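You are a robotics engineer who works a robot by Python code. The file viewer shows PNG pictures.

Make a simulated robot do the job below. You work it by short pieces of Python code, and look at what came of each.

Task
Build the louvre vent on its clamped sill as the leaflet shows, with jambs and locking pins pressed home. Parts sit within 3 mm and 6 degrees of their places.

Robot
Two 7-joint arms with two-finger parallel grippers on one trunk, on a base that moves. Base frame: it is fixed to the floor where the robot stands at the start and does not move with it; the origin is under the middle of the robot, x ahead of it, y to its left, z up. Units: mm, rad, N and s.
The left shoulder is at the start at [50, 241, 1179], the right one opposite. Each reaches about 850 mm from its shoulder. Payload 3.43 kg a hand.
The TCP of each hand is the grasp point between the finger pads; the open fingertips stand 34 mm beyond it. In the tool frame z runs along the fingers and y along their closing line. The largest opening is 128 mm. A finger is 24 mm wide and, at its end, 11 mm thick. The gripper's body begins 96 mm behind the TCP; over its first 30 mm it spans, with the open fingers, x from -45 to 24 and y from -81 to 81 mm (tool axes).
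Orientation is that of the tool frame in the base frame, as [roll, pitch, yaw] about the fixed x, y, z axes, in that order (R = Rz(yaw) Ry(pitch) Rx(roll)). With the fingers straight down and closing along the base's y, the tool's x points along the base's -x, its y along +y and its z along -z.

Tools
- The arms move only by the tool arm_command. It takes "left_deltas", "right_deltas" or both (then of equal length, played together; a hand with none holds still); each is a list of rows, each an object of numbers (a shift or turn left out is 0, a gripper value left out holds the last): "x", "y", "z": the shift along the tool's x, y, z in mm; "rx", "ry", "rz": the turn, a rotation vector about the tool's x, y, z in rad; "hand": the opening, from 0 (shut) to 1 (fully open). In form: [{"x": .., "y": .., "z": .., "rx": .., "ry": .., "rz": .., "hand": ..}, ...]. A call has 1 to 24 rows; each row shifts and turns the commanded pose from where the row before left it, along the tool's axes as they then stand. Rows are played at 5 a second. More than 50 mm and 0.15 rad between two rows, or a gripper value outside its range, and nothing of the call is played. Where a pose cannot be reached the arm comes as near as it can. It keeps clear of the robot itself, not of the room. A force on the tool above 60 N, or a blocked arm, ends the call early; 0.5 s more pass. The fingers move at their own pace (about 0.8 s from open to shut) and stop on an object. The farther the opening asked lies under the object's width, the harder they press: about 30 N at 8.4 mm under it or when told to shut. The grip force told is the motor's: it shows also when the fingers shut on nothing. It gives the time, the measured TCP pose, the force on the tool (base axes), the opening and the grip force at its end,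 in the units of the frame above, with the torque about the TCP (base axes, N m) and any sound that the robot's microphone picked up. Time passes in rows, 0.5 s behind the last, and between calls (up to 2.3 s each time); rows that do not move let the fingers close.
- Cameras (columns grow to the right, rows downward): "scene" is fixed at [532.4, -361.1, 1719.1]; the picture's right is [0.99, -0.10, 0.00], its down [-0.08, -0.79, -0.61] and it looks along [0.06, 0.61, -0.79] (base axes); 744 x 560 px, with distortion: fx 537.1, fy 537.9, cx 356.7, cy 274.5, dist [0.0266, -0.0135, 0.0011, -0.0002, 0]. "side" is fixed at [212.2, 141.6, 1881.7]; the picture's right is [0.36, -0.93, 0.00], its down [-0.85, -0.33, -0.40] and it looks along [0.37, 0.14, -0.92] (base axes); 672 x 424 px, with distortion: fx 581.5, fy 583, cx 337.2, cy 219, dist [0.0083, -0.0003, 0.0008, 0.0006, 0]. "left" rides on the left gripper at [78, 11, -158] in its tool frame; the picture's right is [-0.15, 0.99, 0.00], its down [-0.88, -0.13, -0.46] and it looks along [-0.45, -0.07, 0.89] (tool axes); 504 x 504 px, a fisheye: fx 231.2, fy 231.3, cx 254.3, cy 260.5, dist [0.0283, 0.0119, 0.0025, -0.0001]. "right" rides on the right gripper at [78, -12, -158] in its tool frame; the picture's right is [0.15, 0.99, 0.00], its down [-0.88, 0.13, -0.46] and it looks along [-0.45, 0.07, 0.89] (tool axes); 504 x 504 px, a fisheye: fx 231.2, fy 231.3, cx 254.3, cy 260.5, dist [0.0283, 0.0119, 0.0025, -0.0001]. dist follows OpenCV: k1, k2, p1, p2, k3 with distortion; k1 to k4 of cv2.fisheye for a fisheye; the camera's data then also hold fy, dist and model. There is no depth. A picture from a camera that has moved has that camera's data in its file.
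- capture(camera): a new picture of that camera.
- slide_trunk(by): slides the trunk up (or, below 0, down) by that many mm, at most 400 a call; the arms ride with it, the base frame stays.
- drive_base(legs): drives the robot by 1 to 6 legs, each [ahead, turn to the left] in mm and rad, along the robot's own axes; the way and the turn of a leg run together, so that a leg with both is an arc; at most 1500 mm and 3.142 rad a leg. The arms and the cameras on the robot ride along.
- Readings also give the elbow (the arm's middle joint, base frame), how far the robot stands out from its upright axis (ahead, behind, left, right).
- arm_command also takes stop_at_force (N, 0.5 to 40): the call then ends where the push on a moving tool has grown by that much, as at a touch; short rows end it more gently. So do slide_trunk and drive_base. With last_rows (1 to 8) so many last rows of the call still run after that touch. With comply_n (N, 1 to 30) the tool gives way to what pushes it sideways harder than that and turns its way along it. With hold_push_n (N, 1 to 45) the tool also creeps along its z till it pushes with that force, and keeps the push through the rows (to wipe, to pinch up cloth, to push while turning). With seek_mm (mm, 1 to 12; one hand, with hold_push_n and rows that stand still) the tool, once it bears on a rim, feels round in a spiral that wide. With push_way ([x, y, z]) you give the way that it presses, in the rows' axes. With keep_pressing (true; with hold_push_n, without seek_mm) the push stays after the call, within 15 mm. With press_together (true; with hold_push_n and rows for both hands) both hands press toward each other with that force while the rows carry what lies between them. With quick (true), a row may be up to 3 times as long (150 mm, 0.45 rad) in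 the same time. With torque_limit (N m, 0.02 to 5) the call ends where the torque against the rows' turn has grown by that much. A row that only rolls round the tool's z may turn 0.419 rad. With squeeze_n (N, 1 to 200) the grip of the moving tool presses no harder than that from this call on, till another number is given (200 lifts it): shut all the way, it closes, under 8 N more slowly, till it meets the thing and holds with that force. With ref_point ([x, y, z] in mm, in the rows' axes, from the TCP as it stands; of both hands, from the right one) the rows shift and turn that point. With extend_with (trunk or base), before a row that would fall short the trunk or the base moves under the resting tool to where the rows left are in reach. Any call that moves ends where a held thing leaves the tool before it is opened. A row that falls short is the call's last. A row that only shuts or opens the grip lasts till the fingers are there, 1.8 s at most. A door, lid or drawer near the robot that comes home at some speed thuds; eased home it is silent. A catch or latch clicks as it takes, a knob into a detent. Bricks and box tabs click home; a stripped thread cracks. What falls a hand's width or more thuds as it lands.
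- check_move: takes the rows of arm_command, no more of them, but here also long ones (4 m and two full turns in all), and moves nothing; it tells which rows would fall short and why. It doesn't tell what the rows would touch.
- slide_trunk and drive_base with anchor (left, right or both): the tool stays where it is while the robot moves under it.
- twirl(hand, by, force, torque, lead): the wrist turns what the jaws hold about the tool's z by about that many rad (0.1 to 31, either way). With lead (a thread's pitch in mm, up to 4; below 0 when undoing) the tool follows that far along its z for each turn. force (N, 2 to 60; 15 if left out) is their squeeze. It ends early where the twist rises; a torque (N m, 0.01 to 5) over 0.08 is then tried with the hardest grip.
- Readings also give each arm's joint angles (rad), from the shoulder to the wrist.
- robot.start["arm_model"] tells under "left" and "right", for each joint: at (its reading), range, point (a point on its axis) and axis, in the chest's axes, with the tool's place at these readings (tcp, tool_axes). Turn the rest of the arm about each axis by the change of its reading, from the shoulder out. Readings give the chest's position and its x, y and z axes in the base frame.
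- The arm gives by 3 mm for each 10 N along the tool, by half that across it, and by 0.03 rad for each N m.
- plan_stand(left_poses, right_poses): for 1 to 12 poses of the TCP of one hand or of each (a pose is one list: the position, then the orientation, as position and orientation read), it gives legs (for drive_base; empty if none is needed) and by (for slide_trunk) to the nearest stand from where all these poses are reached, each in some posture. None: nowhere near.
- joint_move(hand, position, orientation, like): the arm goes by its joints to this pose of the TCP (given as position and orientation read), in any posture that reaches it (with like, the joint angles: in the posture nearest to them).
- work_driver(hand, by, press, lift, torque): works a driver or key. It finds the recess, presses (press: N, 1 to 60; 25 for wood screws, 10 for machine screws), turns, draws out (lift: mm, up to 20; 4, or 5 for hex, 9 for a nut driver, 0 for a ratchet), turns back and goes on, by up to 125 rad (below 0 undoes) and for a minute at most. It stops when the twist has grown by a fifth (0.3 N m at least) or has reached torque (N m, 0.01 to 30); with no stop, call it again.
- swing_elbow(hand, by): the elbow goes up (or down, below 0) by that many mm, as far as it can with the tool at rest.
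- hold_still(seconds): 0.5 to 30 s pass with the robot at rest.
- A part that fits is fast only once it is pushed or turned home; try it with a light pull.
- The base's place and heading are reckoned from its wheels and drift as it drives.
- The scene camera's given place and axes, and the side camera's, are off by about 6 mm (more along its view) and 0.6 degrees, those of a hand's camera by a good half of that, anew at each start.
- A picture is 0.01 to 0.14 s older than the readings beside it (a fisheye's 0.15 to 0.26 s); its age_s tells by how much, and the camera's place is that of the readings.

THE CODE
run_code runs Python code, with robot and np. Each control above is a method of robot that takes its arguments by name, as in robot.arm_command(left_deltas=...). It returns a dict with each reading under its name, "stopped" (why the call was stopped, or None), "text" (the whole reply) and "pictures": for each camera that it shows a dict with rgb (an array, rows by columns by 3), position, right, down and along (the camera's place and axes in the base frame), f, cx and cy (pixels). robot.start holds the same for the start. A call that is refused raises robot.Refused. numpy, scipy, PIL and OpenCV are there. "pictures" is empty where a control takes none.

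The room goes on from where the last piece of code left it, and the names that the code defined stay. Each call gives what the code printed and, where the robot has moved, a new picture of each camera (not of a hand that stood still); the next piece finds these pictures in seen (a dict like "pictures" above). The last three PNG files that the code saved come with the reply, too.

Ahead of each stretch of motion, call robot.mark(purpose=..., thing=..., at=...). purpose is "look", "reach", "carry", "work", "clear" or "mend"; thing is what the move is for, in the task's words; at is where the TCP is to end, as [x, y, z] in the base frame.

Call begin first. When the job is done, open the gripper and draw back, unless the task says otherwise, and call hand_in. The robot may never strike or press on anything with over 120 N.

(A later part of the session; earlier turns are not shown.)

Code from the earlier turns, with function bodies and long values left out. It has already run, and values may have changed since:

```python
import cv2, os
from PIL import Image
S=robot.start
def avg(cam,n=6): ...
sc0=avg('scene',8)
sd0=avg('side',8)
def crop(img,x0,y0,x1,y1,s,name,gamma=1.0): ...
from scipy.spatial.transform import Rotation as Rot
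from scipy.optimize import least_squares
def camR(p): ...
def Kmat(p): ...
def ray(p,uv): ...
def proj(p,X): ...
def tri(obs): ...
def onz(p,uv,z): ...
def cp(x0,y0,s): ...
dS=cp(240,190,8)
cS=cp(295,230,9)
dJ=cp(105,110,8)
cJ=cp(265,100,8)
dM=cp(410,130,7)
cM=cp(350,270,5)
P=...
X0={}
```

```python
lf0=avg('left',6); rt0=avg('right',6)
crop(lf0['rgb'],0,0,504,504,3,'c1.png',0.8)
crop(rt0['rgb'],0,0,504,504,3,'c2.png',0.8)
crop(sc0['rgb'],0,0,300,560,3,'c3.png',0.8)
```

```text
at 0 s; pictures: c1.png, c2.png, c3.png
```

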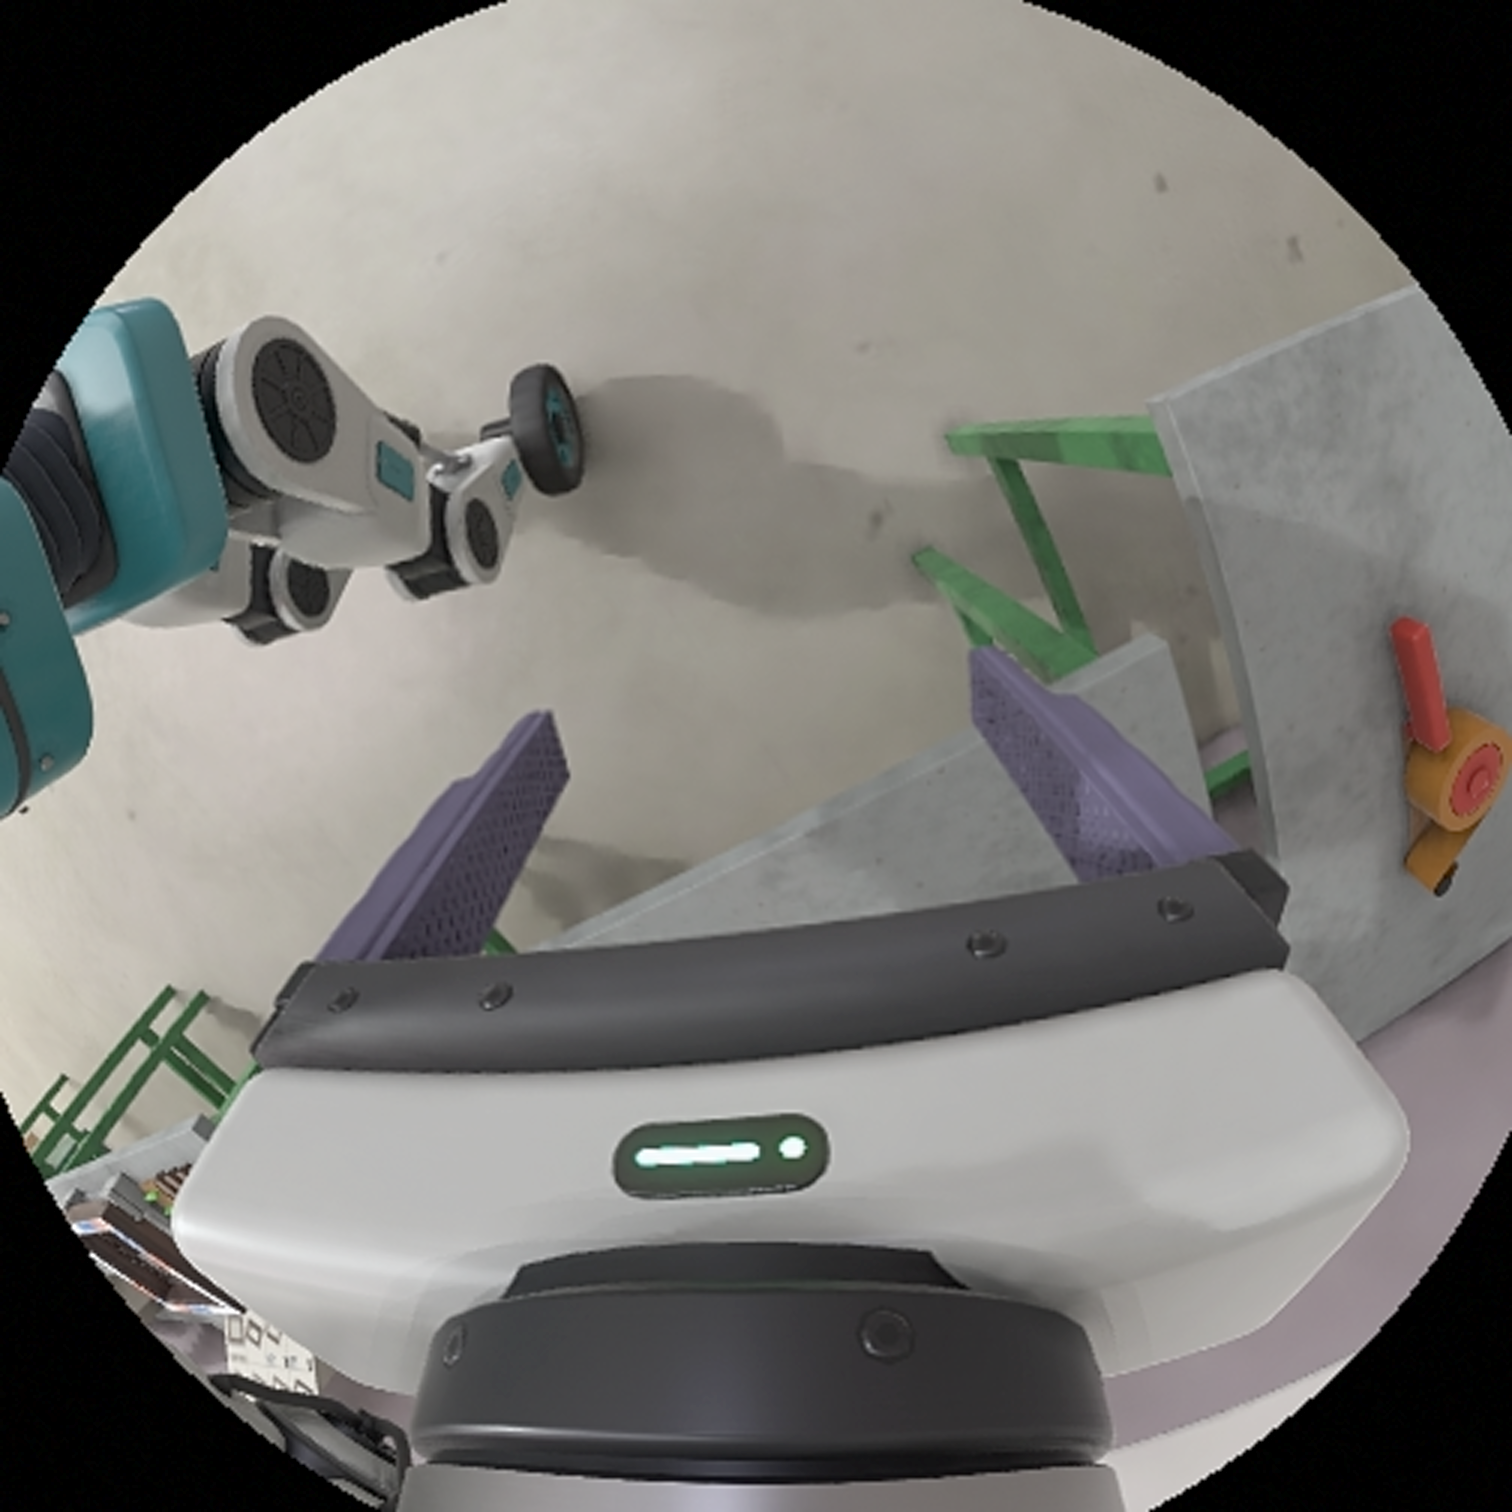

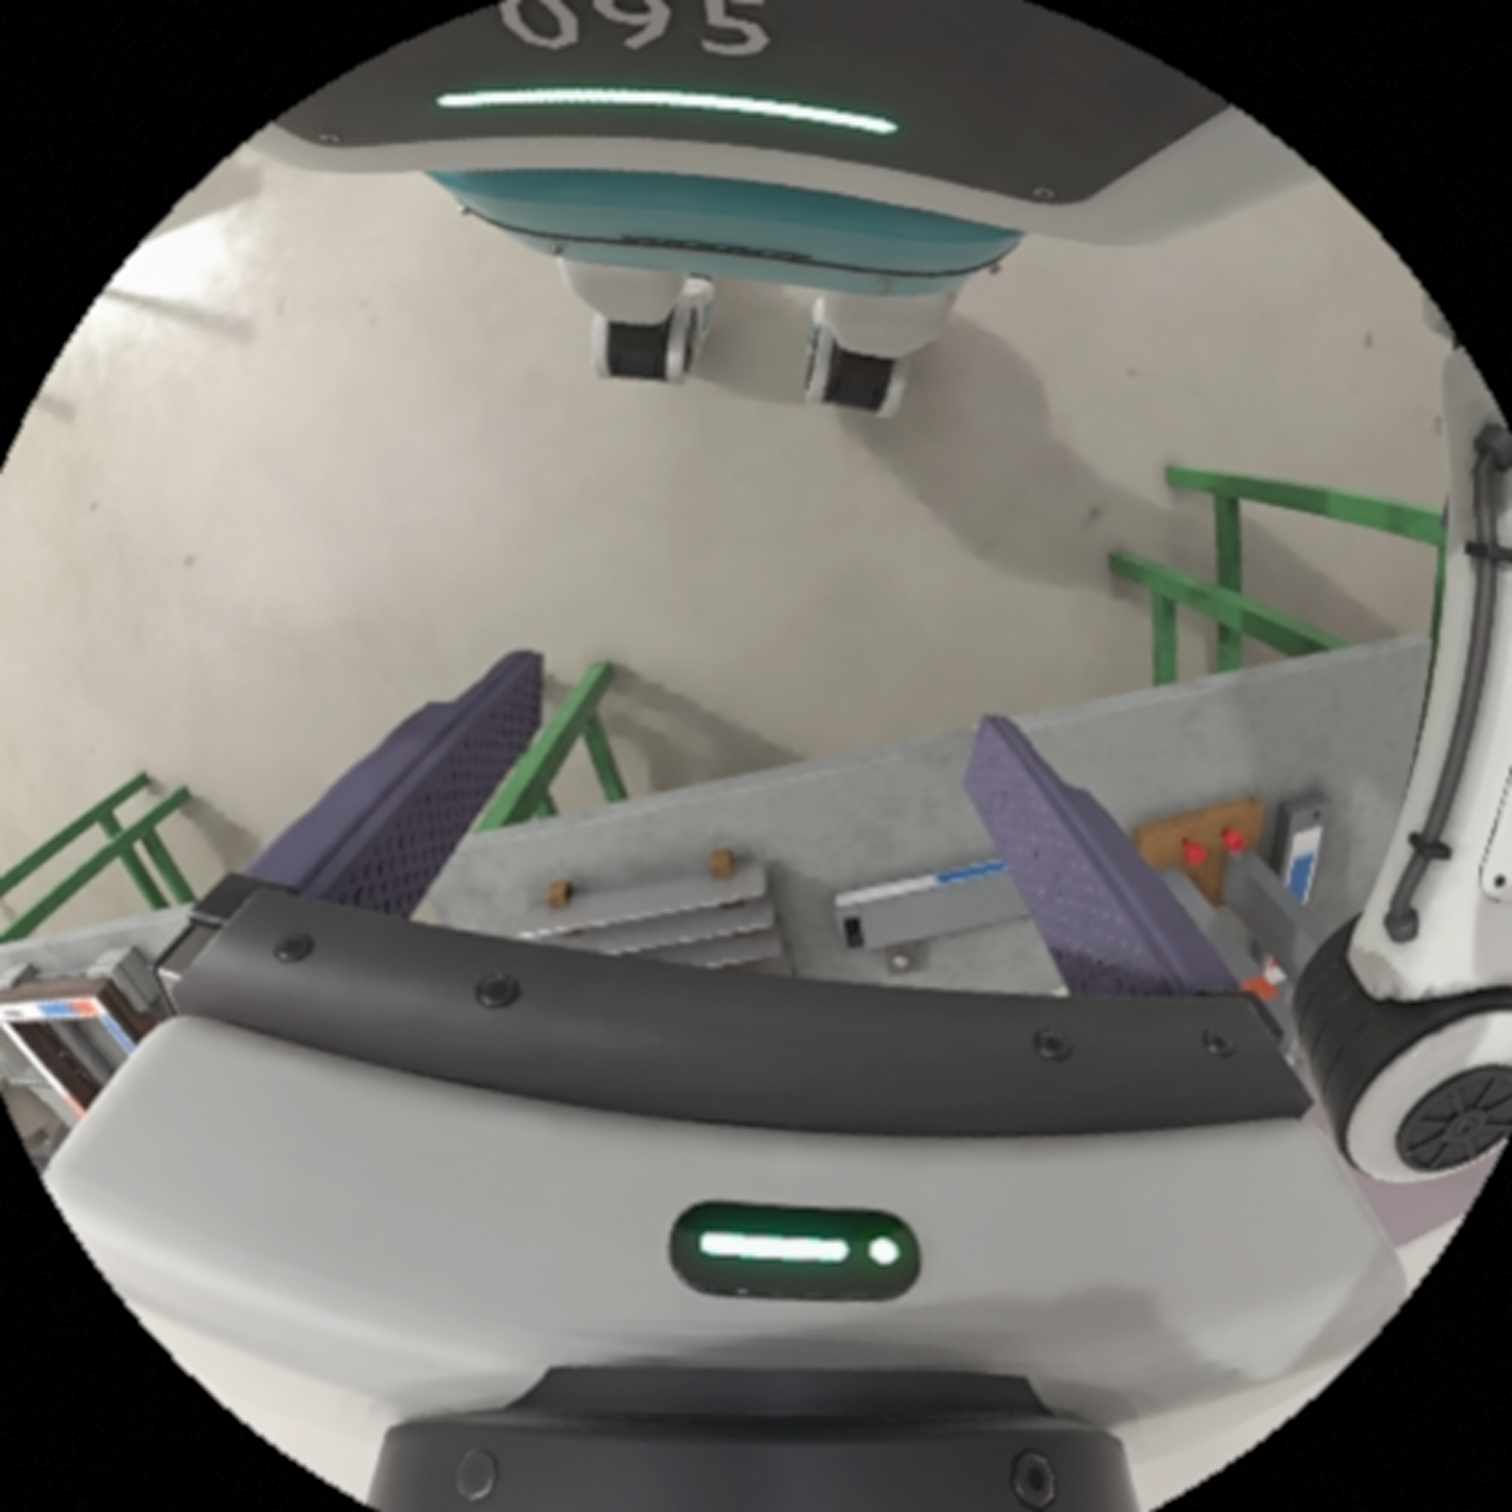

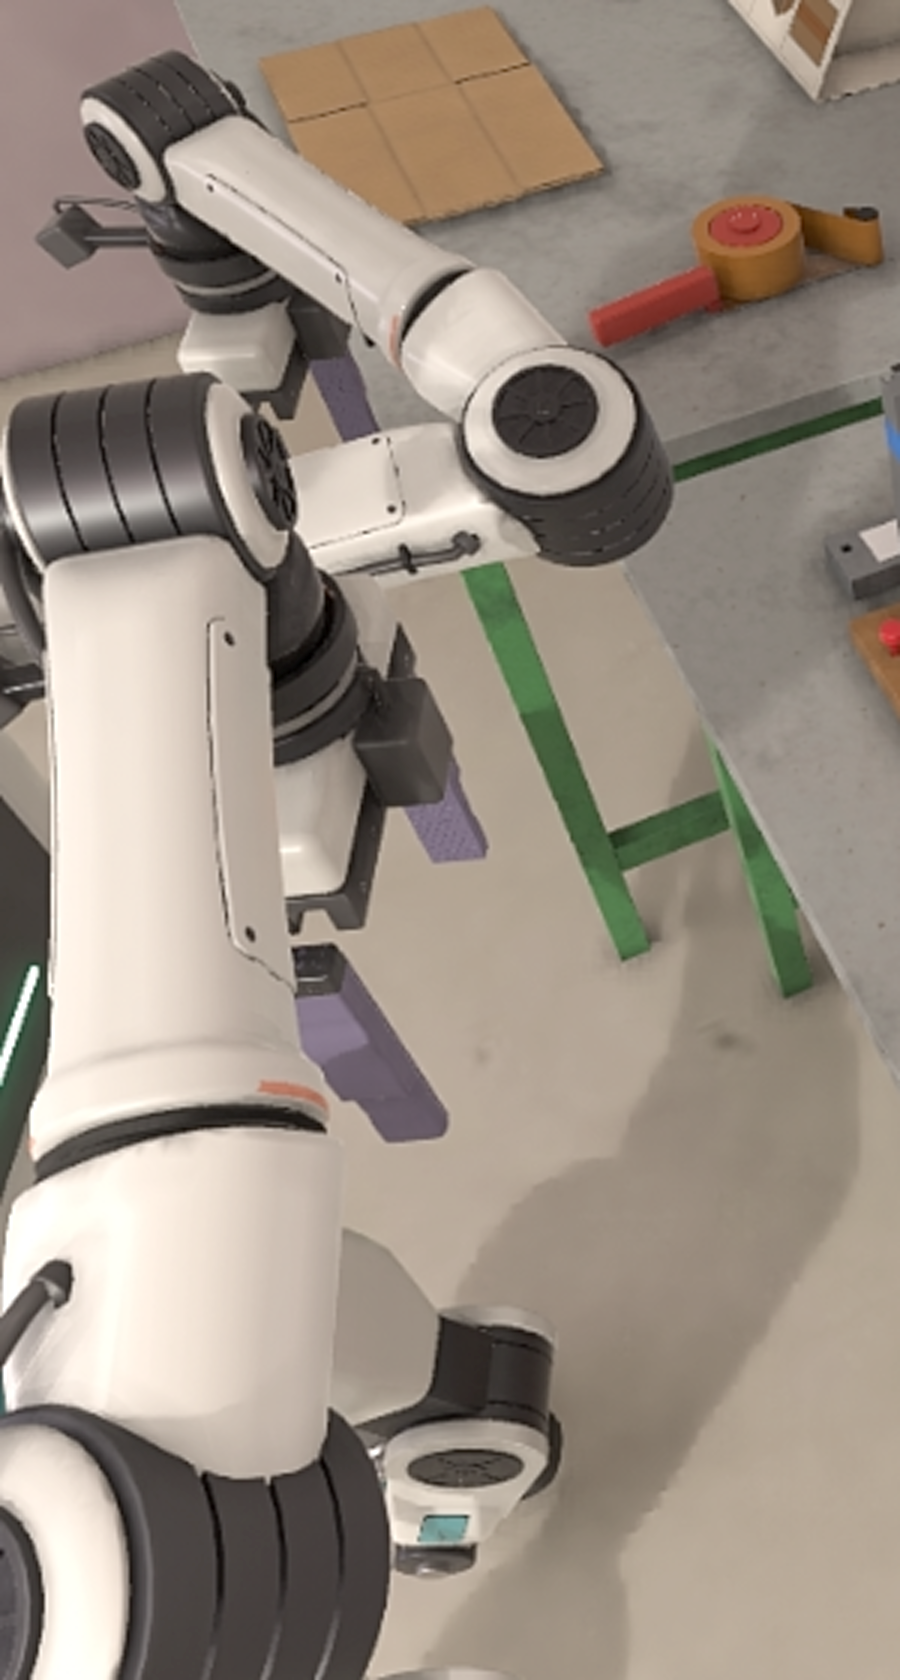

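```python
c3=cp(0,0,3)
def adj(p,d):
    q=dict(p); Rm=Rot.from_rotvec(d[3:]).as_matrix()
    q['position']=p['position']+d[:3]
    R=camR(p)@Rm.T
    q['right'],q['down'],q['along']=R
    return q
# right-hand camera observations at start
RO={'pinL':c3(1234,840),'pinR':c3(1195,853),'boltR':c3(901,960),'sFR':c3(836,909),'sBR':c3(846,953),'s1L':c3(767,895),'headNear':c3(1305,817)}
keys=list(P.keys())
def res(x):
    a=adj(sd0,x[0:6]); b=adj(sc0,x[6:12]); c=adj(rt0,x[12:18]); Xs=x[18:].reshape(-1,3); r=[]
    for i,k in enumerate(keys):
        r+=list((proj(a,Xs[i])[0]-P[k][0])/0.3); r+=list((proj(b,Xs[i])[0]-P[k][1])/0.3)
        if k in RO: r+=list((proj(c,Xs[i])[0]-RO[k])/0.6)
    r+=list(x[0:3]/4)+list(x[3:6]/0.007)+list(x[6:9]/4)+list(x[9:12]/0.007)+list(x[12:15]/2.5)+list(x[15:18]/0.004)
    D=dict(zip(keys,Xs))
    for grp,s in [(['sBL','sBR','sFR','sFL','mlBL','mlBR','mlFR','mlFL','mrBL','mrBR','mrFR','mrFL'],1.0),(['boltL','boltR'],.7),(['pinL','pinR'],.7),(['headFar','headNear'],.7),(['holeBlue','holeOr'],.7),(['meshTL','meshTR'],1),(['s5L','s5R','s4L','s4R','s3L','s3R','s2L','s2R','s1R'],1.5)]:
        z=np.array([D[k][2] for k in grp]); r+=list((z-z.mean())/s)
    return np.array(r)
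x0=np.r_[np.zeros(18),np.array([X0[k] for k in keys]).ravel()]
sol=least_squares(res,x0,loss='soft_l1',x_scale=np.r_[[1,1,1,.002,.002,.002]*3,np.ones(len(x0)-18)])
print(sol.cost, sol.x[:18].reshape(3,6)*[1,1,1,57.3,57.3,57.3])
X1=dict(zip(keys,sol.x[18:].reshape(-1,3)))
sd1=adj(sd0,sol.x[:6]); sc1=adj(sc0,sol.x[6:12])
O=np.mean([X1[k] for k in ['sBL','sBR','sFR','sFL']],0)
U=X1['sBR']+X1['sFR']-X1['sBL']-X1['sFL']; U[2]=0; U/=np.linalg.norm(U); V=np.array([-U[1],U[0],0]); Z=np.array([0,0,1.])
print(O,U,V,np.degrees(np.arctan2(V[1],V[0])))
TB=np.array([U,V,Z])
def tb(X): return (np.array(X)-O)@TB.T
def fb(x): return O+np.array(x)@TB
for k in keys: print(k,tb(X1[k]))
zt=O[2]-28
for nm,uv in dict(FL=(31,335),FR=(625,329),BL=(86,51),BR=(568,47),leafBL=(261,178),leafBR=(446,139)).items(): print(nm,tb(onz(sd1,uv,zt)))
print('leaf',tb(tri([(sd1,(230,43)),(sc1,(443.5,113))])[0]),tb(tri([(sd1,(446.5,2.5)),(sc1,(619,220))])[0]),tb(tri([(sd1,(261,178.5)),(sc1,(387.5,230))])[0]),tb(tri([(sd1,(446.5,139.5)),(sc1,(529,345))])[0]))
print('robot',tb([0,0,0]))
# knee, belly
print('knee',tri([(lf0,c3(430,595)),(rt0,c3(860,408))]))
print('belly',tri([(lf0,c3(45,762)),(rt0,c3(995,268))]))
# gripper rail corners in tool frame
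Rl=Rot.from_euler('xyz',S['left_orientation']).as_matrix(); pl=np.array(S['left_position'])
for uv in [c3(252,1050),c3(1288,950),c3(172,1225),c3(1408,1140),c3(550,712),c3(570,775),c3(972,648),c3(972,720)]:
    d=ray(lf0,uv)@Rl; o=(lf0['position']-pl)@Rl
    print(o+d*(24-o[0])/d[0], o+d*(34-o[2])/d[2])
```

```text
26.523963127957977 [[ 0.11  1.83  0.98 -0.13  0.04  0.42]
 [-0.06  1.73 -0.37  0.4   0.1  -0.18]
 [-0.02 -1.47 -0.23 -0.03  0.   -0.07]]
[599.59 315.02 777.33] [ 0.38 -0.93  0.  ] [0.93 0.38 0.  ] 22.12942426085197
sBL [-151.26   30.53    0.19]
sBR [150.82  29.98   0.96]
sFR [150.46 -29.98  -0.3 ]
sFL [-150.02  -30.53   -0.85]
mlBL [-146.79   24.03    0.59]
mlBR [-130.25   24.34    0.7 ]
mlFR [-130.15  -16.26    0.09]
mlFL [-146.36  -16.72    0.31]
mrBL [129.87  24.84  -0.26]
mrBR [146.61  24.78   0.67]
mrFR [147.1  -15.94   0.07]
mrFL [129.3  -16.44  -0.13]
boltL [-96.42  64.07  -8.59]
boltR [95.21 63.84 -8.43]
pinL [-272.45  -11.4    22.94]
pinR [-222.15  -11.13   22.96]
holeBlue [-292.59   36.15  233.79]
holeOr [-202.17   36.27  233.85]
headFar [-405.03  279.72   -0.36]
headNear [-402.32    2.33   -0.39]
meshTL [201.23 110.53 215.6 ]
meshTR [462.56 111.75 215.81]
meshBL [203.15 113.77 -18.79]
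meshBR [463.7 113.8 -18.2]
s5L [209.59  54.63  36.14]
s5R [456.76  54.92  33.48]
s4L [210.11  18.78  33.41]
s4R [455.72  18.    33.88]
s3L [209.04 -18.2   34.62]
s3R [455.67 -18.49  34.73]
s2L [210.25 -54.41  34.27]
s2R [455.47 -54.37  34.5 ]
s1L [211.14 -88.18  25.56]
s1R [455.82 -91.22  34.5 ]
blkFR [-167.68  -32.91    1.71]
blkFL [-322.69  -30.12   -3.48]
blkBR [-169.74   94.75   -2.11]
FL [-579.71 -168.08  -28.  ]
FR [ 582.19 -168.8   -28.  ]
BL [-584.33  522.29  -28.  ]
BR [588.35 522.47 -28.  ]
leafBL [-145.41  171.33  -28.  ]
leafBR [268.98 266.1  -28.  ]
leaf [-176.65  311.18  243.88] [234.58 405.39 244.71] [-144.09  165.76  -18.61] [268.33 260.62 -20.45]
robot [  65.95 -674.09 -777.33]
knee (array([150.1 , 134.05, 487.17]), [array([0.5, 0.8]), array([-0.1, -0.9])])
belly (array([113.41, 129.46, 975.53]), [array([-1.4, -1.4]), array([0. , 2.1])])
[  24.    -63.37 -110.02] [-136.13 -291.32   34.  ]
[  24.     62.84 -110.62] [-138.85  219.61   34.  ]
[  24.    -58.4  -136.38] [-400.75 -623.13   34.  ]
[  24.     60.09 -136.61] [-405.99  451.67   34.  ]
[ 24.   -50.94   2.36] [ 13.54 -63.37  34.  ]
[ 24.   -34.51 -38.49] [ -8.19 -62.77  34.  ]
[24.   56.5   5.89] [14.91 64.16 34.  ]
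[ 24.    44.02 -38.19] [-7.98 63.42 34.  ]
at 0 s; pictures: none, as the robot has not moved
```

```python
AM=S['arm_model']
def rodr(a,t):
    K=np.array([[0,-a[2],a[1]],[a[2],0,-a[0]],[-a[1],a[0],0]]); return np.eye(3)+np.sin(t)*K+(1-np.cos(t))*K@K
def fk(h,q,full=False):
    m=AM[h]; R=np.eye(3); t=np.zeros(3); pts=[]; ax=[]
    for i in range(7):
        a=np.array(m['axis'][i]); a=a/np.linalg.norm(a); p=np.array(m['point'][i])
        pts.append(R@p+t); ax.append(R@a)
        Ri=rodr(a,q[i]-m['at'][i]); t=t+R@(p-Ri@p); R=R@Ri
    pos=R@np.array(m['tcp'])+t; Rt=R@np.array(m['tool_axes']).T
    return (pos,Rt,np.array(pts),np.array(ax)) if full else (pos,Rt)
def ik(h,pos,Rt,q0,it=80,qn=None):
    q=np.array(q0,float); rg=np.array(AM[h]['range']); lo=rg[:,0]+.03; hi=rg[:,1]-.03
    for k in range(it):
        p,R,pts,ax=fk(h,q,True)
        e=np.r_[(pos-p)/300,Rot.from_matrix(Rt@R.T).as_rotvec()]
        if np.linalg.norm(e)<3e-4: break
        J=np.vstack([np.cross(ax,p-pts).T/300,ax.T])
        w=np.ones(7)
        for _ in range(3):
            Jw=J*w; dq=w*(Jw.T@np.linalg.solve(Jw@Jw.T+2e-3*np.eye(6),e))
            bad=((q<=lo+1e-6)&(dq<0))|((q>=hi-1e-6)&(dq>0))
            if not bad.any(): break
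            w[bad]=0
        n=np.abs(dq).max(); 
        if n>.25: dq*=.25/n
        q=np.clip(q+dq,lo,hi)
    p,R=fk(h,q)
    return q,np.linalg.norm(pos-p)+300*np.linalg.norm(Rot.from_matrix(Rt@R.T).as_rotvec())
def Rxz(x,z):
    z=np.array(z,float); z/=np.linalg.norm(z); x=np.array(x,float); x-=z*(x@z); x/=np.linalg.norm(x); return np.array([x,np.cross(z,x),z]).T
dn=[0,0,-1]; sl=[0,.707,-.707]
def poses(sL,sR):
    L=[('orPick',(-202,46,215),Rxz([sL,0,0],dn)),('orUp',(-138,0,270),Rxz([sL,0,0],dn)),('blPick',(-292,46,215),Rxz([sL,0,0],dn)),('blUp',(138,0,270),Rxz([sL,0,0],dn)),('blDn',(138,0,215),Rxz([sL,0,0],dn)),
       ('hdPick',(-396,141,12),Rxz([0,-sL,0],dn)),('hdUp',(0,0,320),Rxz([sL,0,0],dn)),('pin',(-272,-11,50),Rxz([sL,0,0],dn)),('pinUpR',(138,-10,345),Rxz([sL,0,0],dn))]
    Rr=[('s1',(333,-91,54),Rxz([sR,0,0],dn)),('s5',(333,55,54),Rxz([sR,0,0],[0,.12,-1])),('in1pre',(0,-90,120),Rxz([sR,0,0],sl)),('in1',(0,-30,60),Rxz([sR,0,0],sl)),('in5pre',(0,-90,290),Rxz([sR,0,0],sl)),('in5',(0,-30,230),Rxz([sR,0,0],sl)),
       ('mesh',(333,111,235),Rxz([sR,0,0],dn)),('meshLift',(333,111,285),Rxz([sR,0,0],dn)),('meshTop',(0,-24,505),Rxz([sR,0,0],dn)),('meshDn',(0,-24,250),Rxz([sR,0,0],dn))]
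    return L,Rr
def tochest(p,R,st):
    u0,v0,hd,zc=st  # hd: heading left of +v
    C=np.array([[-np.sin(hd),np.cos(hd),0],[-np.cos(hd),-np.sin(hd),0],[0,0,1]])
    return C@(np.array(p)-[u0,v0,zc-O[2]]),C@R
seedL=[0.9,0.9,0.6,1.2,1.0,1.2,0]; seedR=[0.9,0.9,-0.6,1.2,-1.0,1.2,0]
def study(st,sL,sR):
    L,Rr=poses(sL,sR)
    for h,PP,seed in(('left',L,S['left_joint angles']),('right',Rr,S['right_joint angles'])):
        q=np.array(seed)
        for nm,p,R in PP:
            pc,Rc=tochest(p,R,st); q2,e=ik(h,pc,Rc,q)
            w=fk(h,q2,True)[2]
            print(h[0],nm.ljust(9),'err %.0f'%e,q2,'elb',w[3].round(),'wr',w[5].round(),'d %.0f'%np.linalg.norm(pc-Rc[:,2]*236-w[1]))
            if e<2:q=q2
study((0,-460,0,1179),1,1)
print(max(np.linalg.norm(fk('left',[1,1,0,a,0,0,0],True)[2][5]-[50,241.1,0]) for a in np.linspace(0.03,1,40)))
```

```text
l orPick    err 246 [ 2.33 -0.37  2.54  2.12  1.62  0.9   2.97] elb [274. 139. 190.] wr [371. 331. -20.] d 460
l orUp      err 300 [ 2.51 -0.37  2.54  2.27  1.51  1.01  2.97] elb [237. 139. 227.] wr [330. 333.  16.] d 435
l blPick    err 199 [ 2.35 -0.37  2.54  2.13  1.62  0.75  2.97] elb [270. 139. 194.] wr [367. 332. -15.] d 461
l blUp      err 567 [ 2.36 -0.37  2.54  2.18  1.56  1.39  2.97] elb [268. 139. 197.] wr [355. 332. -17.] d 568
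l blDn      err 557 [ 2.19 -0.37  2.54  2.06  1.64  1.39  2.97] elb [299. 139. 156.] wr [381. 330. -62.] d 561
l hdPick    err 0 [ 1.19 -0.03  1.22  0.63  2.06  1.45  2.58] elb [ 341.  252. -109.] wr [ 601.  396. -154.] d 593
l hdUp      err 442 [ 2.57 -0.37  2.54  2.28  1.48  1.22  2.97] elb [223. 139. 237.] wr [325. 332.  31.] d 500
l pin       err 118 [ 1.96 -0.37  2.54  2.01  1.81  0.77  2.97] elb [328. 139.  95.] wr [ 373.  328. -135.] d 417
l pinUpR    err 583 [ 2.58 -0.37  2.54  2.31  1.47  1.39  2.97] elb [219. 139. 240.] wr [316. 332.  30.] d 580
r s1        err 152 [ 1.89  0.85 -2.54  2.3  -2.15  1.04 -2.97] elb [ 258. -466.   52.] wr [ 300. -238. -140.] d 350
r s5        err 173 [ 1.86  0.73 -2.54  1.95 -2.24  0.81 -2.97] elb [ 283. -440.   51.] wr [ 388. -257. -163.] d 461
r in1pre    err 0 [ 1.77 -0.07 -2.12  2.22 -2.32  1.58 -2.26] elb [ 354. -201.   50.] wr [ 203.   -0. -115.] d 308
r in1       err 0 [ 1.67 -0.05 -2.27  1.99 -2.47  1.39 -2.33] elb [ 359. -210.   18.] wr [ 263.   -0. -175.] d 366
r in5pre    err 0 [ 2.14  0.12 -1.71  2.28 -1.84  1.59 -2.53] elb [ 312. -258.  166.] wr [203.  -0.  55.] d 291
r in5       err 0 [ 2.01  0.13 -1.92  2.16 -2.07  1.46 -2.58] elb [ 333. -262.  126.] wr [263.  -0.  -5.] d 322
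r mesh      err 306 [ 2.27  0.48 -2.54  1.97 -1.74  0.9  -2.97] elb [ 275. -375.  167.] wr [ 415. -186.  -20.] d 534
r meshLift  err 328 [ 2.38  0.47 -2.54  2.01 -1.67  0.92 -2.97] elb [ 256. -371.  193.] wr [ 406. -180.   15.] d 542
r meshTop   err 159 [ 2.03  0.16 -1.12  1.49 -1.19  1.98 -2.97] elb [ 323. -273.  145.] wr [344. -15. 300.] d 568
r meshDn    err 111 [ 1.79  0.27 -1.56  1.77 -1.41  1.61 -2.97] elb [ 347. -304.   68.] wr [385.  -6.  79.] d 463
611.2887868751321
at 0 s; pictures: none, as the robot has not moved
```

```python
def best_ik(h,pc,Rc,qn=None):
    s=1 if h=='left' else -1
    best=None
    for q7 in (-2,0,2):
      for sd in ([1.0,0.7,s*1.2,1.4,s*1.3,1.5,q7],[1.7,0.5,s*1.6,1.4,s*1.6,1.6,q7]):
        q,e=ik(h,pc,Rc,sd,60)
        rg=np.array(AM[h]['range']); m=np.minimum(q-rg[:,0],rg[:,1]-q).min()
        c=e-min(m,.4)
        if best is None or c<best[0]: best=(c,q,e,m)
    return best[1:]
def study(st,sL,sR):
    L,Rr=poses(sL,sR)
    for h,PP in(('left',L),('right',Rr)):
        for nm,p,R in PP:
            pc,Rc=tochest(p,R,st); q2,e,m=best_ik(h,pc,Rc)
            w=fk(h,q2,True)[2]
            print(h[0],nm.ljust(9),'err %.0f m %.2f'%(e,m),q2,'elb',w[3].round(),'wr',w[5].round(),'d %.0f'%np.linalg.norm(pc-Rc[:,2]*236-w[1]))
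study((0,-460,0,1179),1,1); print(); study((0,-460,0,1179),-1,-1)
```

```text
l orPick    err 80 m 0.03 [ 2.19 -0.37  2.54  1.32  0.81  1.27 -2.07] elb [298. 139. 157.] wr [554. 257.  51.] d 460
l orUp      err 160 m 0.03 [ 2.26 -0.37  2.54  1.19  0.79  1.53 -1.96] elb [287. 139. 173.] wr [565. 236. 113.] d 435
l blPick    err 0 m 0.03 [ 2.29 -0.37  2.53  1.56  0.79  1.07 -2.22] elb [282. 140. 180.] wr [506. 292.  49.] d 461
l blUp      err 251 m 0.03 [ 1.81 -0.37  2.54  0.06  1.    1.87 -1.13] elb [339. 139.  53.] wr [611.  30. 119.] d 568
l blDn      err 257 m 0.03 [ 1.69 -0.37  2.54  0.06  0.95  1.78 -1.17] elb [343. 139.  19.] wr [621.  30.  53.] d 561
l hdPick    err 0 m 0.37 [ 1.21 -0.03  1.29  0.63  1.99  1.43  2.57] elb [ 343.  250. -104.] wr [ 601.  396. -154.] d 593
l hdUp      err 155 m 0.03 [ 1.9  -0.37  2.54  0.06  0.84  1.98 -1.18] elb [333. 139.  80.] wr [597.  30. 171.] d 500
l pin       err 31 m 0.03 [ 0.51 -0.37  0.46  1.74  2.55  1.98 -2.12] elb [ 209.  137. -245.] wr [ 453.  273. -132.] d 417
l pinUpR    err 0 m 0.05 [ 1.83 -0.36 -1.25  0.78 -1.56  1.91 -0.4 ] elb [323. 116.  80.] wr [ 450. -138.  179.] d 580
r s1        err 0 m 0.46 [ 1.01  1.26 -1.31  2.05 -1.85  1.4   2.37] elb [ 149. -530.  -56.] wr [ 369. -333. -112.] d 350
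r s5        err 0 m 0.77 [ 1.37  0.97 -1.64  1.57 -1.76  1.24  2.21] elb [ 238. -485.  -41.] wr [ 487. -333. -113.] d 461
r in1pre    err 0 m 0.30 [ 1.71 -0.04 -2.09  2.22 -2.36  1.64 -2.31] elb [ 358. -212.   32.] wr [ 203.   -0. -115.] d 308
r in1       err 0 m 0.34 [ 1.59  0.02 -2.2   1.99 -2.53  1.46 -2.42] elb [ 360. -230.   -7.] wr [ 263.   -0. -175.] d 366
r in5pre    err 0 m 0.23 [ 2.02  0.13 -1.64  2.28 -1.89  1.7  -2.57] elb [ 329. -261.  134.] wr [203.  -0.  55.] d 291
r in5       err 0 m 0.35 [ 1.9   0.16 -1.84  2.16 -2.13  1.56 -2.64] elb [ 344. -272.   96.] wr [263.  -0.  -5.] d 322
r mesh      err 0 m 0.32 [ 1.71  0.74 -1.58  1.15 -1.51  1.69  1.99] elb [ 290. -435.   33.] wr [ 571. -333.   69.] d 534
r meshLift  err 0 m 0.23 [ 1.8   0.71 -1.58  1.09 -1.48  1.78  1.96] elb [ 292. -427.   56.] wr [ 571. -333.  119.] d 542
r meshTop   err 0 m 0.03 [ 2.32 -0.   -1.62  0.89 -0.92  1.98  2.58] elb [ 278. -221.  210.] wr [436.  -0. 339.] d 568
r meshDn    err 0 m 0.08 [ 1.77  0.21 -1.55  1.56 -1.38  1.64  2.92] elb [ 351. -288.   61.] wr [436.  -0.  84.] d 463

l orPick    err 80 m 0.03 [ 2.19 -0.37  2.54  1.32  0.81  1.27  1.07] elb [298. 139. 157.] wr [554. 257.  51.] d 460
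l orUp      err 160 m 0.03 [ 2.26 -0.37  2.54  1.19  0.79  1.53  1.18] elb [287. 139. 173.] wr [565. 237. 113.] d 435
l blPick    err 0 m 0.03 [ 2.29 -0.37  2.54  1.56  0.79  1.07  0.92] elb [282. 141. 181.] wr [506. 292.  49.] d 461
l blUp      err 171 m 0.03 [ 1.7  -0.04 -1.39  1.28 -1.51  1.69 -2.97] elb [356. 208.  42.] wr [442. -74. 103.] d 568
l blDn      err 257 m 0.03 [ 1.69 -0.37  2.54  0.06  0.94  1.78  1.97] elb [343. 139.  19.] wr [621.  30.  54.] d 561
l hdPick    err 0 m 0.36 [ 1.36 -0.04  1.75  0.63  1.54  1.29 -0.6 ] elb [353. 249. -70.] wr [ 601.  396. -154.] d 593
l hdUp      err 156 m 0.03 [ 1.9  -0.37  2.54  0.06  0.84  1.98  1.96] elb [333. 139.  80.] wr [597.  30. 171.] d 500
l pin       err 31 m 0.03 [ 0.51 -0.37  0.46  1.74  2.55  1.98  1.02] elb [ 209.  137. -245.] wr [ 452.  273. -132.] d 417
l pinUpR    err 159 m 0.03 [ 1.63 -0.15 -1.06  1.24 -1.65  1.98 -2.97] elb [353. 178.  29.] wr [425. -78. 168.] d 580
r s1        err 0 m 0.46 [ 1.02  1.26 -1.33  2.05 -1.85  1.4  -0.77] elb [ 149. -530.  -55.] wr [ 369. -333. -112.] d 350
r s5        err 0 m 0.64 [ 1.14  0.96 -1.32  1.57 -1.88  1.36 -0.97] elb [ 229. -483.  -76.] wr [ 487. -333. -113.] d 461
r in1pre    err 0 m 0.30 [ 1.79 -0.09 -2.14  2.22 -2.31  1.56  0.91] elb [ 352. -196.   58.] wr [ 203.    0. -115.] d 308
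r in1       err 0 m 0.24 [ 1.45  0.1  -2.08  1.99 -2.62  1.55  0.58] elb [ 357. -256.  -48.] wr [ 263.    0. -175.] d 366
r in5pre    err 0 m 0.23 [ 1.97  0.13 -1.6   2.28 -1.92  1.76  0.55] elb [ 336. -262.  119.] wr [203.   0.  55.] d 291
r in5       err 0 m 0.35 [ 1.97  0.14 -1.89  2.16 -2.09  1.5   0.54] elb [ 337. -265.  116.] wr [263.  -0.  -5.] d 322
r mesh      err 0 m 0.31 [ 1.7   0.74 -1.57  1.15 -1.52  1.69 -1.15] elb [ 291. -435.   31.] wr [ 571. -333.   69.] d 534
r meshLift  err 0 m 0.21 [ 1.78  0.71 -1.54  1.09 -1.51  1.79 -1.18] elb [ 293. -427.   52.] wr [ 571. -333.  119.] d 542
r meshTop   err 0 m 0.03 [ 2.32 -0.   -1.62  0.89 -0.92  1.98 -0.56] elb [ 278. -221.  210.] wr [436.   0. 339.] d 568
r meshDn    err 0 m 0.33 [ 1.73  0.21 -1.5   1.55 -1.42  1.68 -0.21] elb [ 353. -287.   50.] wr [436.   0.  84.] d 463
at 0 s; pictures: none, as the robot has not moved
```

```python
def best_ik(h,pc,Rc,qn=None):
    best=None
    for q7 in (-1.5,0,1.5):
      for sd in ([1.0,0.7,-1.2,1.4,-1.3,1.5,q7],[1.7,0.5,-1.6,1.4,-1.6,1.6,q7]):
        q,e=ik(h,pc,Rc,sd,60)
        rg=np.array(AM[h]['range']); m=np.minimum(q-rg[:,0],rg[:,1]-q).min()
        c=e-min(m,.4)
        if best is None or c<best[0]: best=(c,q,e,m)
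    return best[1:]
study((0,-470,0,1200),1,-1); print(); study((0,-490,0,1200),1,-1)
```

```text
l orPick    err 0 m 0.41 [ 1.64  0.66 -1.59  1.53 -1.52  1.6  -0.71] elb [306. 417.  18.] wr [516. 202.  28.] d 468
l orUp      err 0 m 0.30 [ 1.72  0.58 -1.5   1.66 -1.43  1.7  -0.47] elb [318. 394.  41.] wr [470. 138.  83.] d 440
l blPick    err 0 m 0.40 [ 1.65  0.85 -1.59  1.52 -1.52  1.61 -0.9 ] elb [268. 462.  16.] wr [516. 292.  28.] d 470
l blUp      err 0 m 0.09 [ 1.74 -0.31 -1.52  0.85 -1.45  1.67 -0.4 ] elb [335. 129.  50.] wr [ 470. -138.   83.] d 572
l blDn      err 0 m 0.11 [ 1.64 -0.29 -1.57  0.9  -1.51  1.6  -0.38] elb [341. 133.  19.] wr [ 470. -138.   28.] d 566
l hdPick    err 0 m 0.03 [ 1.11  0.34 -0.47  0.35 -2.57  1.43  2.97] elb [ 323.  336. -115.] wr [ 611.  396. -175.] d 608
l hdUp      err 0 m 0.26 [ 1.82  0.16 -1.49  1.34 -1.36  1.74 -0.35] elb [349. 270.  77.] wr [470.  -0. 133.] d 502
l pin       err 0 m 0.58 [ 1.12  0.9  -1.39  1.7  -1.87  1.43 -0.77] elb [239. 471. -88.] wr [ 459.  272. -137.] d 432
l pinUpR    err 0 m 0.06 [ 1.86 -0.34 -1.42  0.77 -1.41  1.81 -0.42] elb [323. 119.  86.] wr [ 460. -138.  158.] d 580
r s1        err 0 m 0.53 [ 0.98  1.22 -1.33  1.99 -1.88  1.37 -0.79] elb [ 158. -525.  -66.] wr [ 379. -333. -133.] d 366
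r s5        err 0 m 0.69 [ 1.12  0.91 -1.34  1.49 -1.9   1.32 -0.99] elb [ 236. -475.  -85.] wr [ 497. -333. -134.] d 476
r in1pre    err 0 m 0.34 [ 1.7  -0.06 -2.16  2.17 -2.4   1.57  0.86] elb [ 357. -206.   29.] wr [ 213.    0. -136.] d 321
r in1       err 0 m 0.30 [ 1.58 -0.02 -2.27  1.92 -2.54  1.39  0.76] elb [ 360. -220.   -9.] wr [ 273.    0. -196.] d 382
r in5pre    err 0 m 0.24 [ 1.92  0.13 -1.66  2.27 -2.    1.74  0.55] elb [ 342. -263.  104.] wr [213.   0.  34.] d 293
r in5       err 0 m 0.38 [ 1.9   0.14 -1.91  2.13 -2.17  1.5   0.52] elb [ 346. -267.   92.] wr [273.   0. -26.] d 330
r mesh      err 0 m 0.36 [ 1.67  0.71 -1.59  1.1  -1.52  1.65 -1.18] elb [ 297. -428.   25.] wr [ 581. -333.   48.] d 541
r meshLift  err 0 m 0.27 [ 1.76  0.69 -1.58  1.05 -1.5   1.74 -1.2 ] elb [ 298. -422.   47.] wr [ 581. -333.   98.] d 548
r meshTop   err 0 m 0.03 [ 2.23  0.02 -1.53  0.94 -1.04  1.98 -0.53] elb [ 295. -226.  190.] wr [446.   0. 318.] d 562
r meshDn    err 0 m 0.36 [ 1.69  0.21 -1.53  1.53 -1.45  1.64 -0.24] elb [ 355. -286.   39.] wr [446.   0.  63.] d 468

l orPick    err 0 m 0.40 [ 1.64  0.62 -1.59  1.42 -1.52  1.6  -0.77] elb [314. 404.  18.] wr [536. 202.  28.] d 488
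l orUp      err 0 m 0.32 [ 1.73  0.54 -1.54  1.57 -1.43  1.69 -0.53] elb [322. 384.  45.] wr [490. 138.  83.] d 460
l blPick    err 0 m 0.40 [ 1.64  0.8  -1.59  1.42 -1.53  1.61 -0.95] elb [280. 449.  16.] wr [536. 292.  28.] d 489
l blUp      err 0 m 0.04 [ 1.73 -0.36 -1.51  0.7  -1.48  1.69 -0.5 ] elb [329. 113.  46.] wr [ 490. -138.   83.] d 587
l blDn      err 0 m 0.06 [ 1.63 -0.34 -1.56  0.76 -1.52  1.6  -0.47] elb [335. 119.  18.] wr [ 490. -138.   28.] d 581
l hdPick    err 36 m 0.03 [ 1.23  0.4  -1.26  0.31 -1.84  1.31  2.97] elb [328. 343. -93.] wr [ 614.  391. -172.] d 626
l hdUp      err 0 m 0.26 [ 1.81  0.13 -1.49  1.24 -1.37  1.75 -0.43] elb [351. 260.  76.] wr [490.  -0. 133.] d 519
l pin       err 0 m 0.57 [ 1.13  0.85 -1.38  1.61 -1.87  1.44 -0.82] elb [250. 461. -91.] wr [ 479.  272. -137.] d 451
l pinUpR    err 4 m 0.03 [ 1.92 -0.37 -1.57  0.65 -1.27  1.75 -0.52] elb [314. 110.  97.] wr [ 478. -135.  158.] d 595
r s1        err 0 m 0.60 [ 1.01  1.17 -1.33  1.91 -1.87  1.38 -0.82] elb [ 171. -519.  -70.] wr [ 399. -333. -133.] d 384
r s5        err 0 m 0.84 [ 1.39  0.86 -1.72  1.39 -1.71  1.16 -1.  ] elb [ 262. -464.  -43.] wr [ 517. -333. -134.] d 494
r in1pre    err 0 m 0.38 [ 1.7  -0.02 -2.16  2.13 -2.41  1.52  0.8 ] elb [ 358. -217.   30.] wr [ 233.    0. -136.] d 332
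r in1       err 0 m 0.31 [ 1.58  0.   -2.26  1.87 -2.54  1.34  0.71] elb [ 360. -226.  -10.] wr [ 293.    0. -196.] d 394
r in5pre    err 0 m 0.28 [ 1.91  0.16 -1.67  2.23 -2.03  1.7   0.49] elb [ 342. -272.  100.] wr [233.   0.  34.] d 305
r in5       err 0 m 0.43 [ 1.89  0.16 -1.92  2.08 -2.18  1.46  0.47] elb [ 346. -273.   90.] wr [293.   0. -26.] d 343
r mesh      err 0 m 0.36 [ 1.67  0.63 -1.59  0.95 -1.53  1.65 -1.25] elb [ 311. -408.   25.] wr [ 601. -333.   48.] d 561
r meshLift  err 0 m 0.27 [ 1.75  0.6  -1.57  0.9  -1.52  1.74 -1.27] elb [ 312. -401.   47.] wr [ 601. -333.   98.] d 567
r meshTop   err 0 m 0.03 [ 2.24 -0.03 -1.6   0.81 -1.03  1.98 -0.62] elb [ 294. -210.  190.] wr [466.   0. 318.] d 577
r meshDn    err 0 m 0.37 [ 1.7   0.19 -1.54  1.44 -1.45  1.64 -0.31] elb [ 356. -279.   40.] wr [466.   0.  63.] d 485
at 0 s; pictures: none, as the robot has not moved
```

```python
qL0=np.array(S['left_joint angles'])
for pc in [(340,330,-60),(340,380,-100),(380,380,-80),(300,400,-60)]:
    Rc=Rxz([0,-1,0],dn); q,e,m=best_ik('left',np.array(pc,float),Rc); print(pc,q,e,m)
    a=fk('left',qL0)[0]; b=np.array(pc,float)
    for t in np.linspace(0,1,6):
        p,R,pts,_=fk('left',qL0+(q-qL0)*t,True); d=(b-a)/np.linalg.norm(b-a); s=np.clip((p-a)@d,0,np.linalg.norm(b-a))
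        print('   ',p.round(),R[:,2],pts[3].round(),pts[5].round(),round(np.linalg.norm(p-a-s*d)))
def arc(x,y,h,l,t):
    if abs(t)<1e-6: return x+l*np.cos(h),y+l*np.sin(h),h
    r=l/t; return x+r*(np.sin(h+t)-np.sin(h)),y-r*(np.cos(h+t)-np.cos(h)),h+t
goal=fb([10,-485,0]); hg=np.arctan2(V[1],V[0]); print(goal,hg)
for l1 in (0,30,60):
    f=lambda z:(np.array(arc(*arc(0,0,0,l1,z[0]),z[1],hg-z[0]))[:2]-goal[:2])
    s=least_squares(f,[.8,150]); print(l1,s.x,hg-s.x[0])
```

```text
(340, 330, -60) [ 2.    1.25 -1.44  2.05 -1.18  1.98 -0.68] 0.008517925783351199 0.030000000000000027
    [ 148.  503. -141.] [-0.  0. -1.] [355. 295.  26.] [148. 503.  95.] 0
    [ 32. 456. -10.] [-0.28  0.01 -0.96] [333. 357.  54.] [ 98. 453. 216.] 182
    [  1. 321.  78.] [-0.4  -0.17 -0.9 ] [299. 411.  73.] [ 97. 362. 290.] 311
    [ 94. 204.  96.] [-0.27 -0.36 -0.89] [257. 458.  80.] [158. 288. 307.] 314
    [246. 205.  43.] [-0.04 -0.3  -0.95] [209. 498.  72.] [256. 275. 268.] 187
    [340. 330. -60.] [ 0. -0. -1.] [154. 530.  50.] [340. 330. 176.] 0
(340, 380, -100) [ 1.92  1.41 -1.47  2.06 -1.3   1.93 -0.87] 0.0009815831719804276 0.07502918739886577
    [ 148.  503. -141.] [-0.  0. -1.] [355. 295.  26.] [148. 503.  95.] 0
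    [ 21. 450.  -8.] [-0.31 -0.02 -0.95] [330. 366.  49.] [ 95. 454. 216.] 191
    [  1. 306.  82.] [-0.42 -0.25 -0.87] [291. 427.  63.] [100. 366. 287.] 332
    [116. 197.  94.] [-0.24 -0.44 -0.86] [241. 478.  64.] [172. 302. 298.] 344
    [275. 228.  25.] [ 0.01 -0.34 -0.94] [181. 518.  51.] [272. 308. 246.] 207
    [ 340.  380. -100.] [ 0.  0. -1.] [114. 544.  25.] [340. 380. 136.] 0
(380, 380, -80) [ 1.91  1.28 -1.45  1.89 -1.33  1.96 -0.91] 0.0010143152596195483 0.04605417594709582
    [ 148.  503. -141.] [-0.  0. -1.] [355. 295.  26.] [148. 503.  95.] 0
    [ 29. 456.  -2.] [-0.33 -0.01 -0.94] [333. 359.  49.] [107. 459. 220.] 190
    [  7. 313. 101.] [-0.47 -0.26 -0.84] [300. 414.  64.] [118. 374. 300.] 338
    [125. 193. 122.] [-0.29 -0.48 -0.83] [258. 462.  67.] [194. 307. 317.] 365
    [299. 215.  50.] [-0.01 -0.39 -0.92] [208. 502.  58.] [301. 307. 267.] 225
    [380. 380. -80.] [ 0.  0. -1.] [150. 533.  37.] [380. 380. 156.] 0
(300, 400, -60) [ 2.94  1.44 -2.39  2.07 -1.17  1.98 -0.92] 5.069283933576942 0.029999999999999805
    [ 148.  503. -141.] [-0.  0. -1.] [355. 295.  26.] [148. 503.  95.] 0
    [ 15. 453.  21.] [-0.17  0.16 -0.97] [314. 365. 107.] [ 55. 416. 251.] 216
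    [-23. 289.  83.] [-0.24  0.01 -0.97] [248. 424. 154.] [ 33. 286. 312.] 347
    [ 93. 194.  87.] [-0.08 -0.15 -0.99] [176. 476. 160.] [111. 230. 320.] 327
    [242. 261.  51.] [ 0.08 -0.13 -0.99] [114. 520. 122.] [222. 291. 284.] 187
    [304. 397. -61.] [-0.  0. -1.] [ 75. 547.  50.] [304. 397. 175.] 5
[154.09 123.06 777.33] 0.3862313149225794
0 [  0.96 199.94] -0.5753608984310199
30 [  1.02 171.77] -0.6312754520807604
60 [  1.07 143.59] -0.6866845299827289
at 0 s; pictures: none, as the robot has not moved
```

```python
def ik_opt(h,pc,Rc,q0):
    rg=np.array(AM[h]['range']); mid=rg.mean(1); half=(rg[:,1]-rg[:,0])/2
    def f(q):
        p,R=fk(h,q); return np.r_[(p-pc),300*Rot.from_matrix(R@Rc.T).as_rotvec(),2*((q-mid)/half)**3]
    s=least_squares(f,np.clip(q0,rg[:,0]+.02,rg[:,1]-.02),bounds=(rg[:,0]+.01,rg[:,1]-.01)); return s.x,np.linalg.norm(s.fun[:6])
Rc=Rxz([0,-1,0],dn); pc=np.array([380,300,-90.])
q,e=ik_opt('left',pc,Rc,[1.8,1,-1.5,1.9,-1.4,1.7,-.6]); print(q,e,fk('left',q,True)[2][3])
tgt=[380,300,1088]
robot.mark(purpose='reach',thing='jamb (orange)',at=tgt)
try:
    r=robot.joint_move(hand='left',position=tgt,orientation=list(Rot.from_matrix(Rc).as_euler('xyz')),like=[float(a) for a in q]); print(r['text'])
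except robot.Refused as ex: print('refused',ex)
```

```text
[ 2.16  1.13 -1.77  1.99 -1.21  1.77 -0.7 ] 0.010131448958970576 [178.09 512.6   79.85]
refused it found no way there; nothing moved
at 0 s; pictures: scene, side
```

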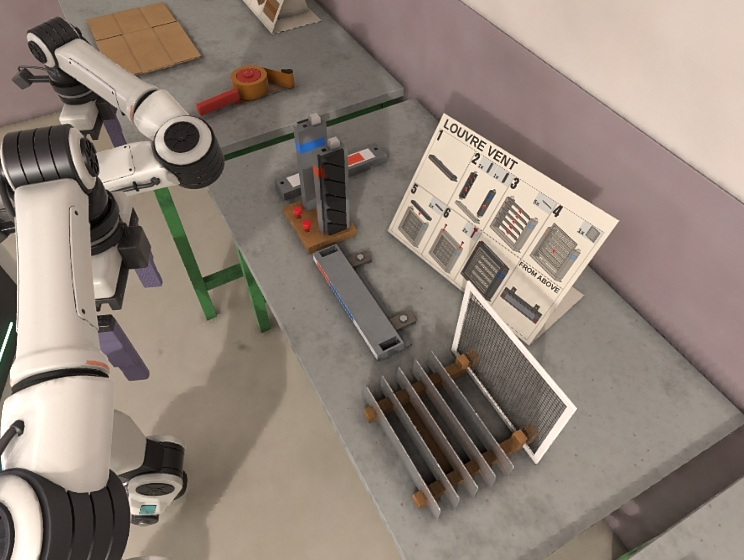

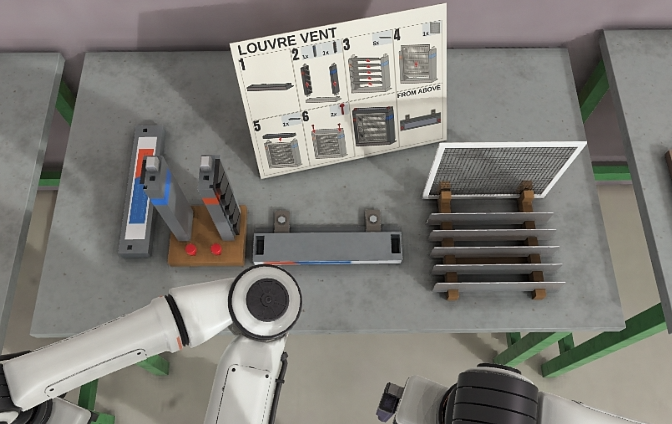

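```python
def pose_of(r,h): return np.array(r[h+'_position'],float),Rot.from_euler('xyz',r[h+'_orientation']).as_matrix()
def delta(a,b,hand=None):
    d=a[1].T@(b[0]-a[0]); w=Rot.from_matrix(a[1].T@b[1]).as_rotvec()
    row=dict(x=float(d[0]),y=float(d[1]),z=float(d[2]),rx=float(w[0]),ry=float(w[1]),rz=float(w[2]))
    if hand is not None: row['hand']=float(hand)
    return row
def rows_of(start,ps):
    out=[];a=start
    for b in ps: out.append(delta(a,b)); a=b
    return out
a=pose_of(S,'left')
for p,R in [((380,300,1088),Rc),((450,250,1088),Rc),((470,50,1050),Rc),((470,-130,1000),Rc)]:
    r=robot.check_move(left_deltas=rows_of(a,[(np.array(p,float),R)])); print(p,r['text'])
print(r.keys())
```

```text
(380, 300, 1088) left hand would fall short: row 1 (row 1: the arm would meet the other arm; short by 186.0 mm and 0.925 rad; another posture of the arm reaches the last pose; with extend_with the robot looks for a place from which the rows are in reach)
(450, 250, 1088) left hand would fall short: row 1 (row 1: the arm would meet the robot's body; short by 249.0 mm and 0.977 rad; another posture of the arm reaches the last pose; with extend_with the robot looks for a place from which the rows are in reach)
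(470, 50, 1050) left hand would fall short: row 1 (row 1: the arm would meet the robot's body; short by 415.0 mm and 1.169 rad; another posture of the arm reaches the last pose; with extend_with the robot looks for a place from which the rows are in reach)
(470, -130, 1000) left hand would fall short: row 1 (row 1: the arm would meet the robot's body; short by 567.0 mm and 1.257 rad; no clear posture reaches the last pose from here; it does with the base 100.0 mm ahead and 0.0 to the left; it does with the tool turned by [-0.192, -0.192, 0.0] rad about the base axes; with extend_with the robot looks for a place from which the rows are in reach)
dict_keys(['stopped', 'text', 'left hand would fall short', 'pictures'])
at 0 s; pictures: scene, side
```

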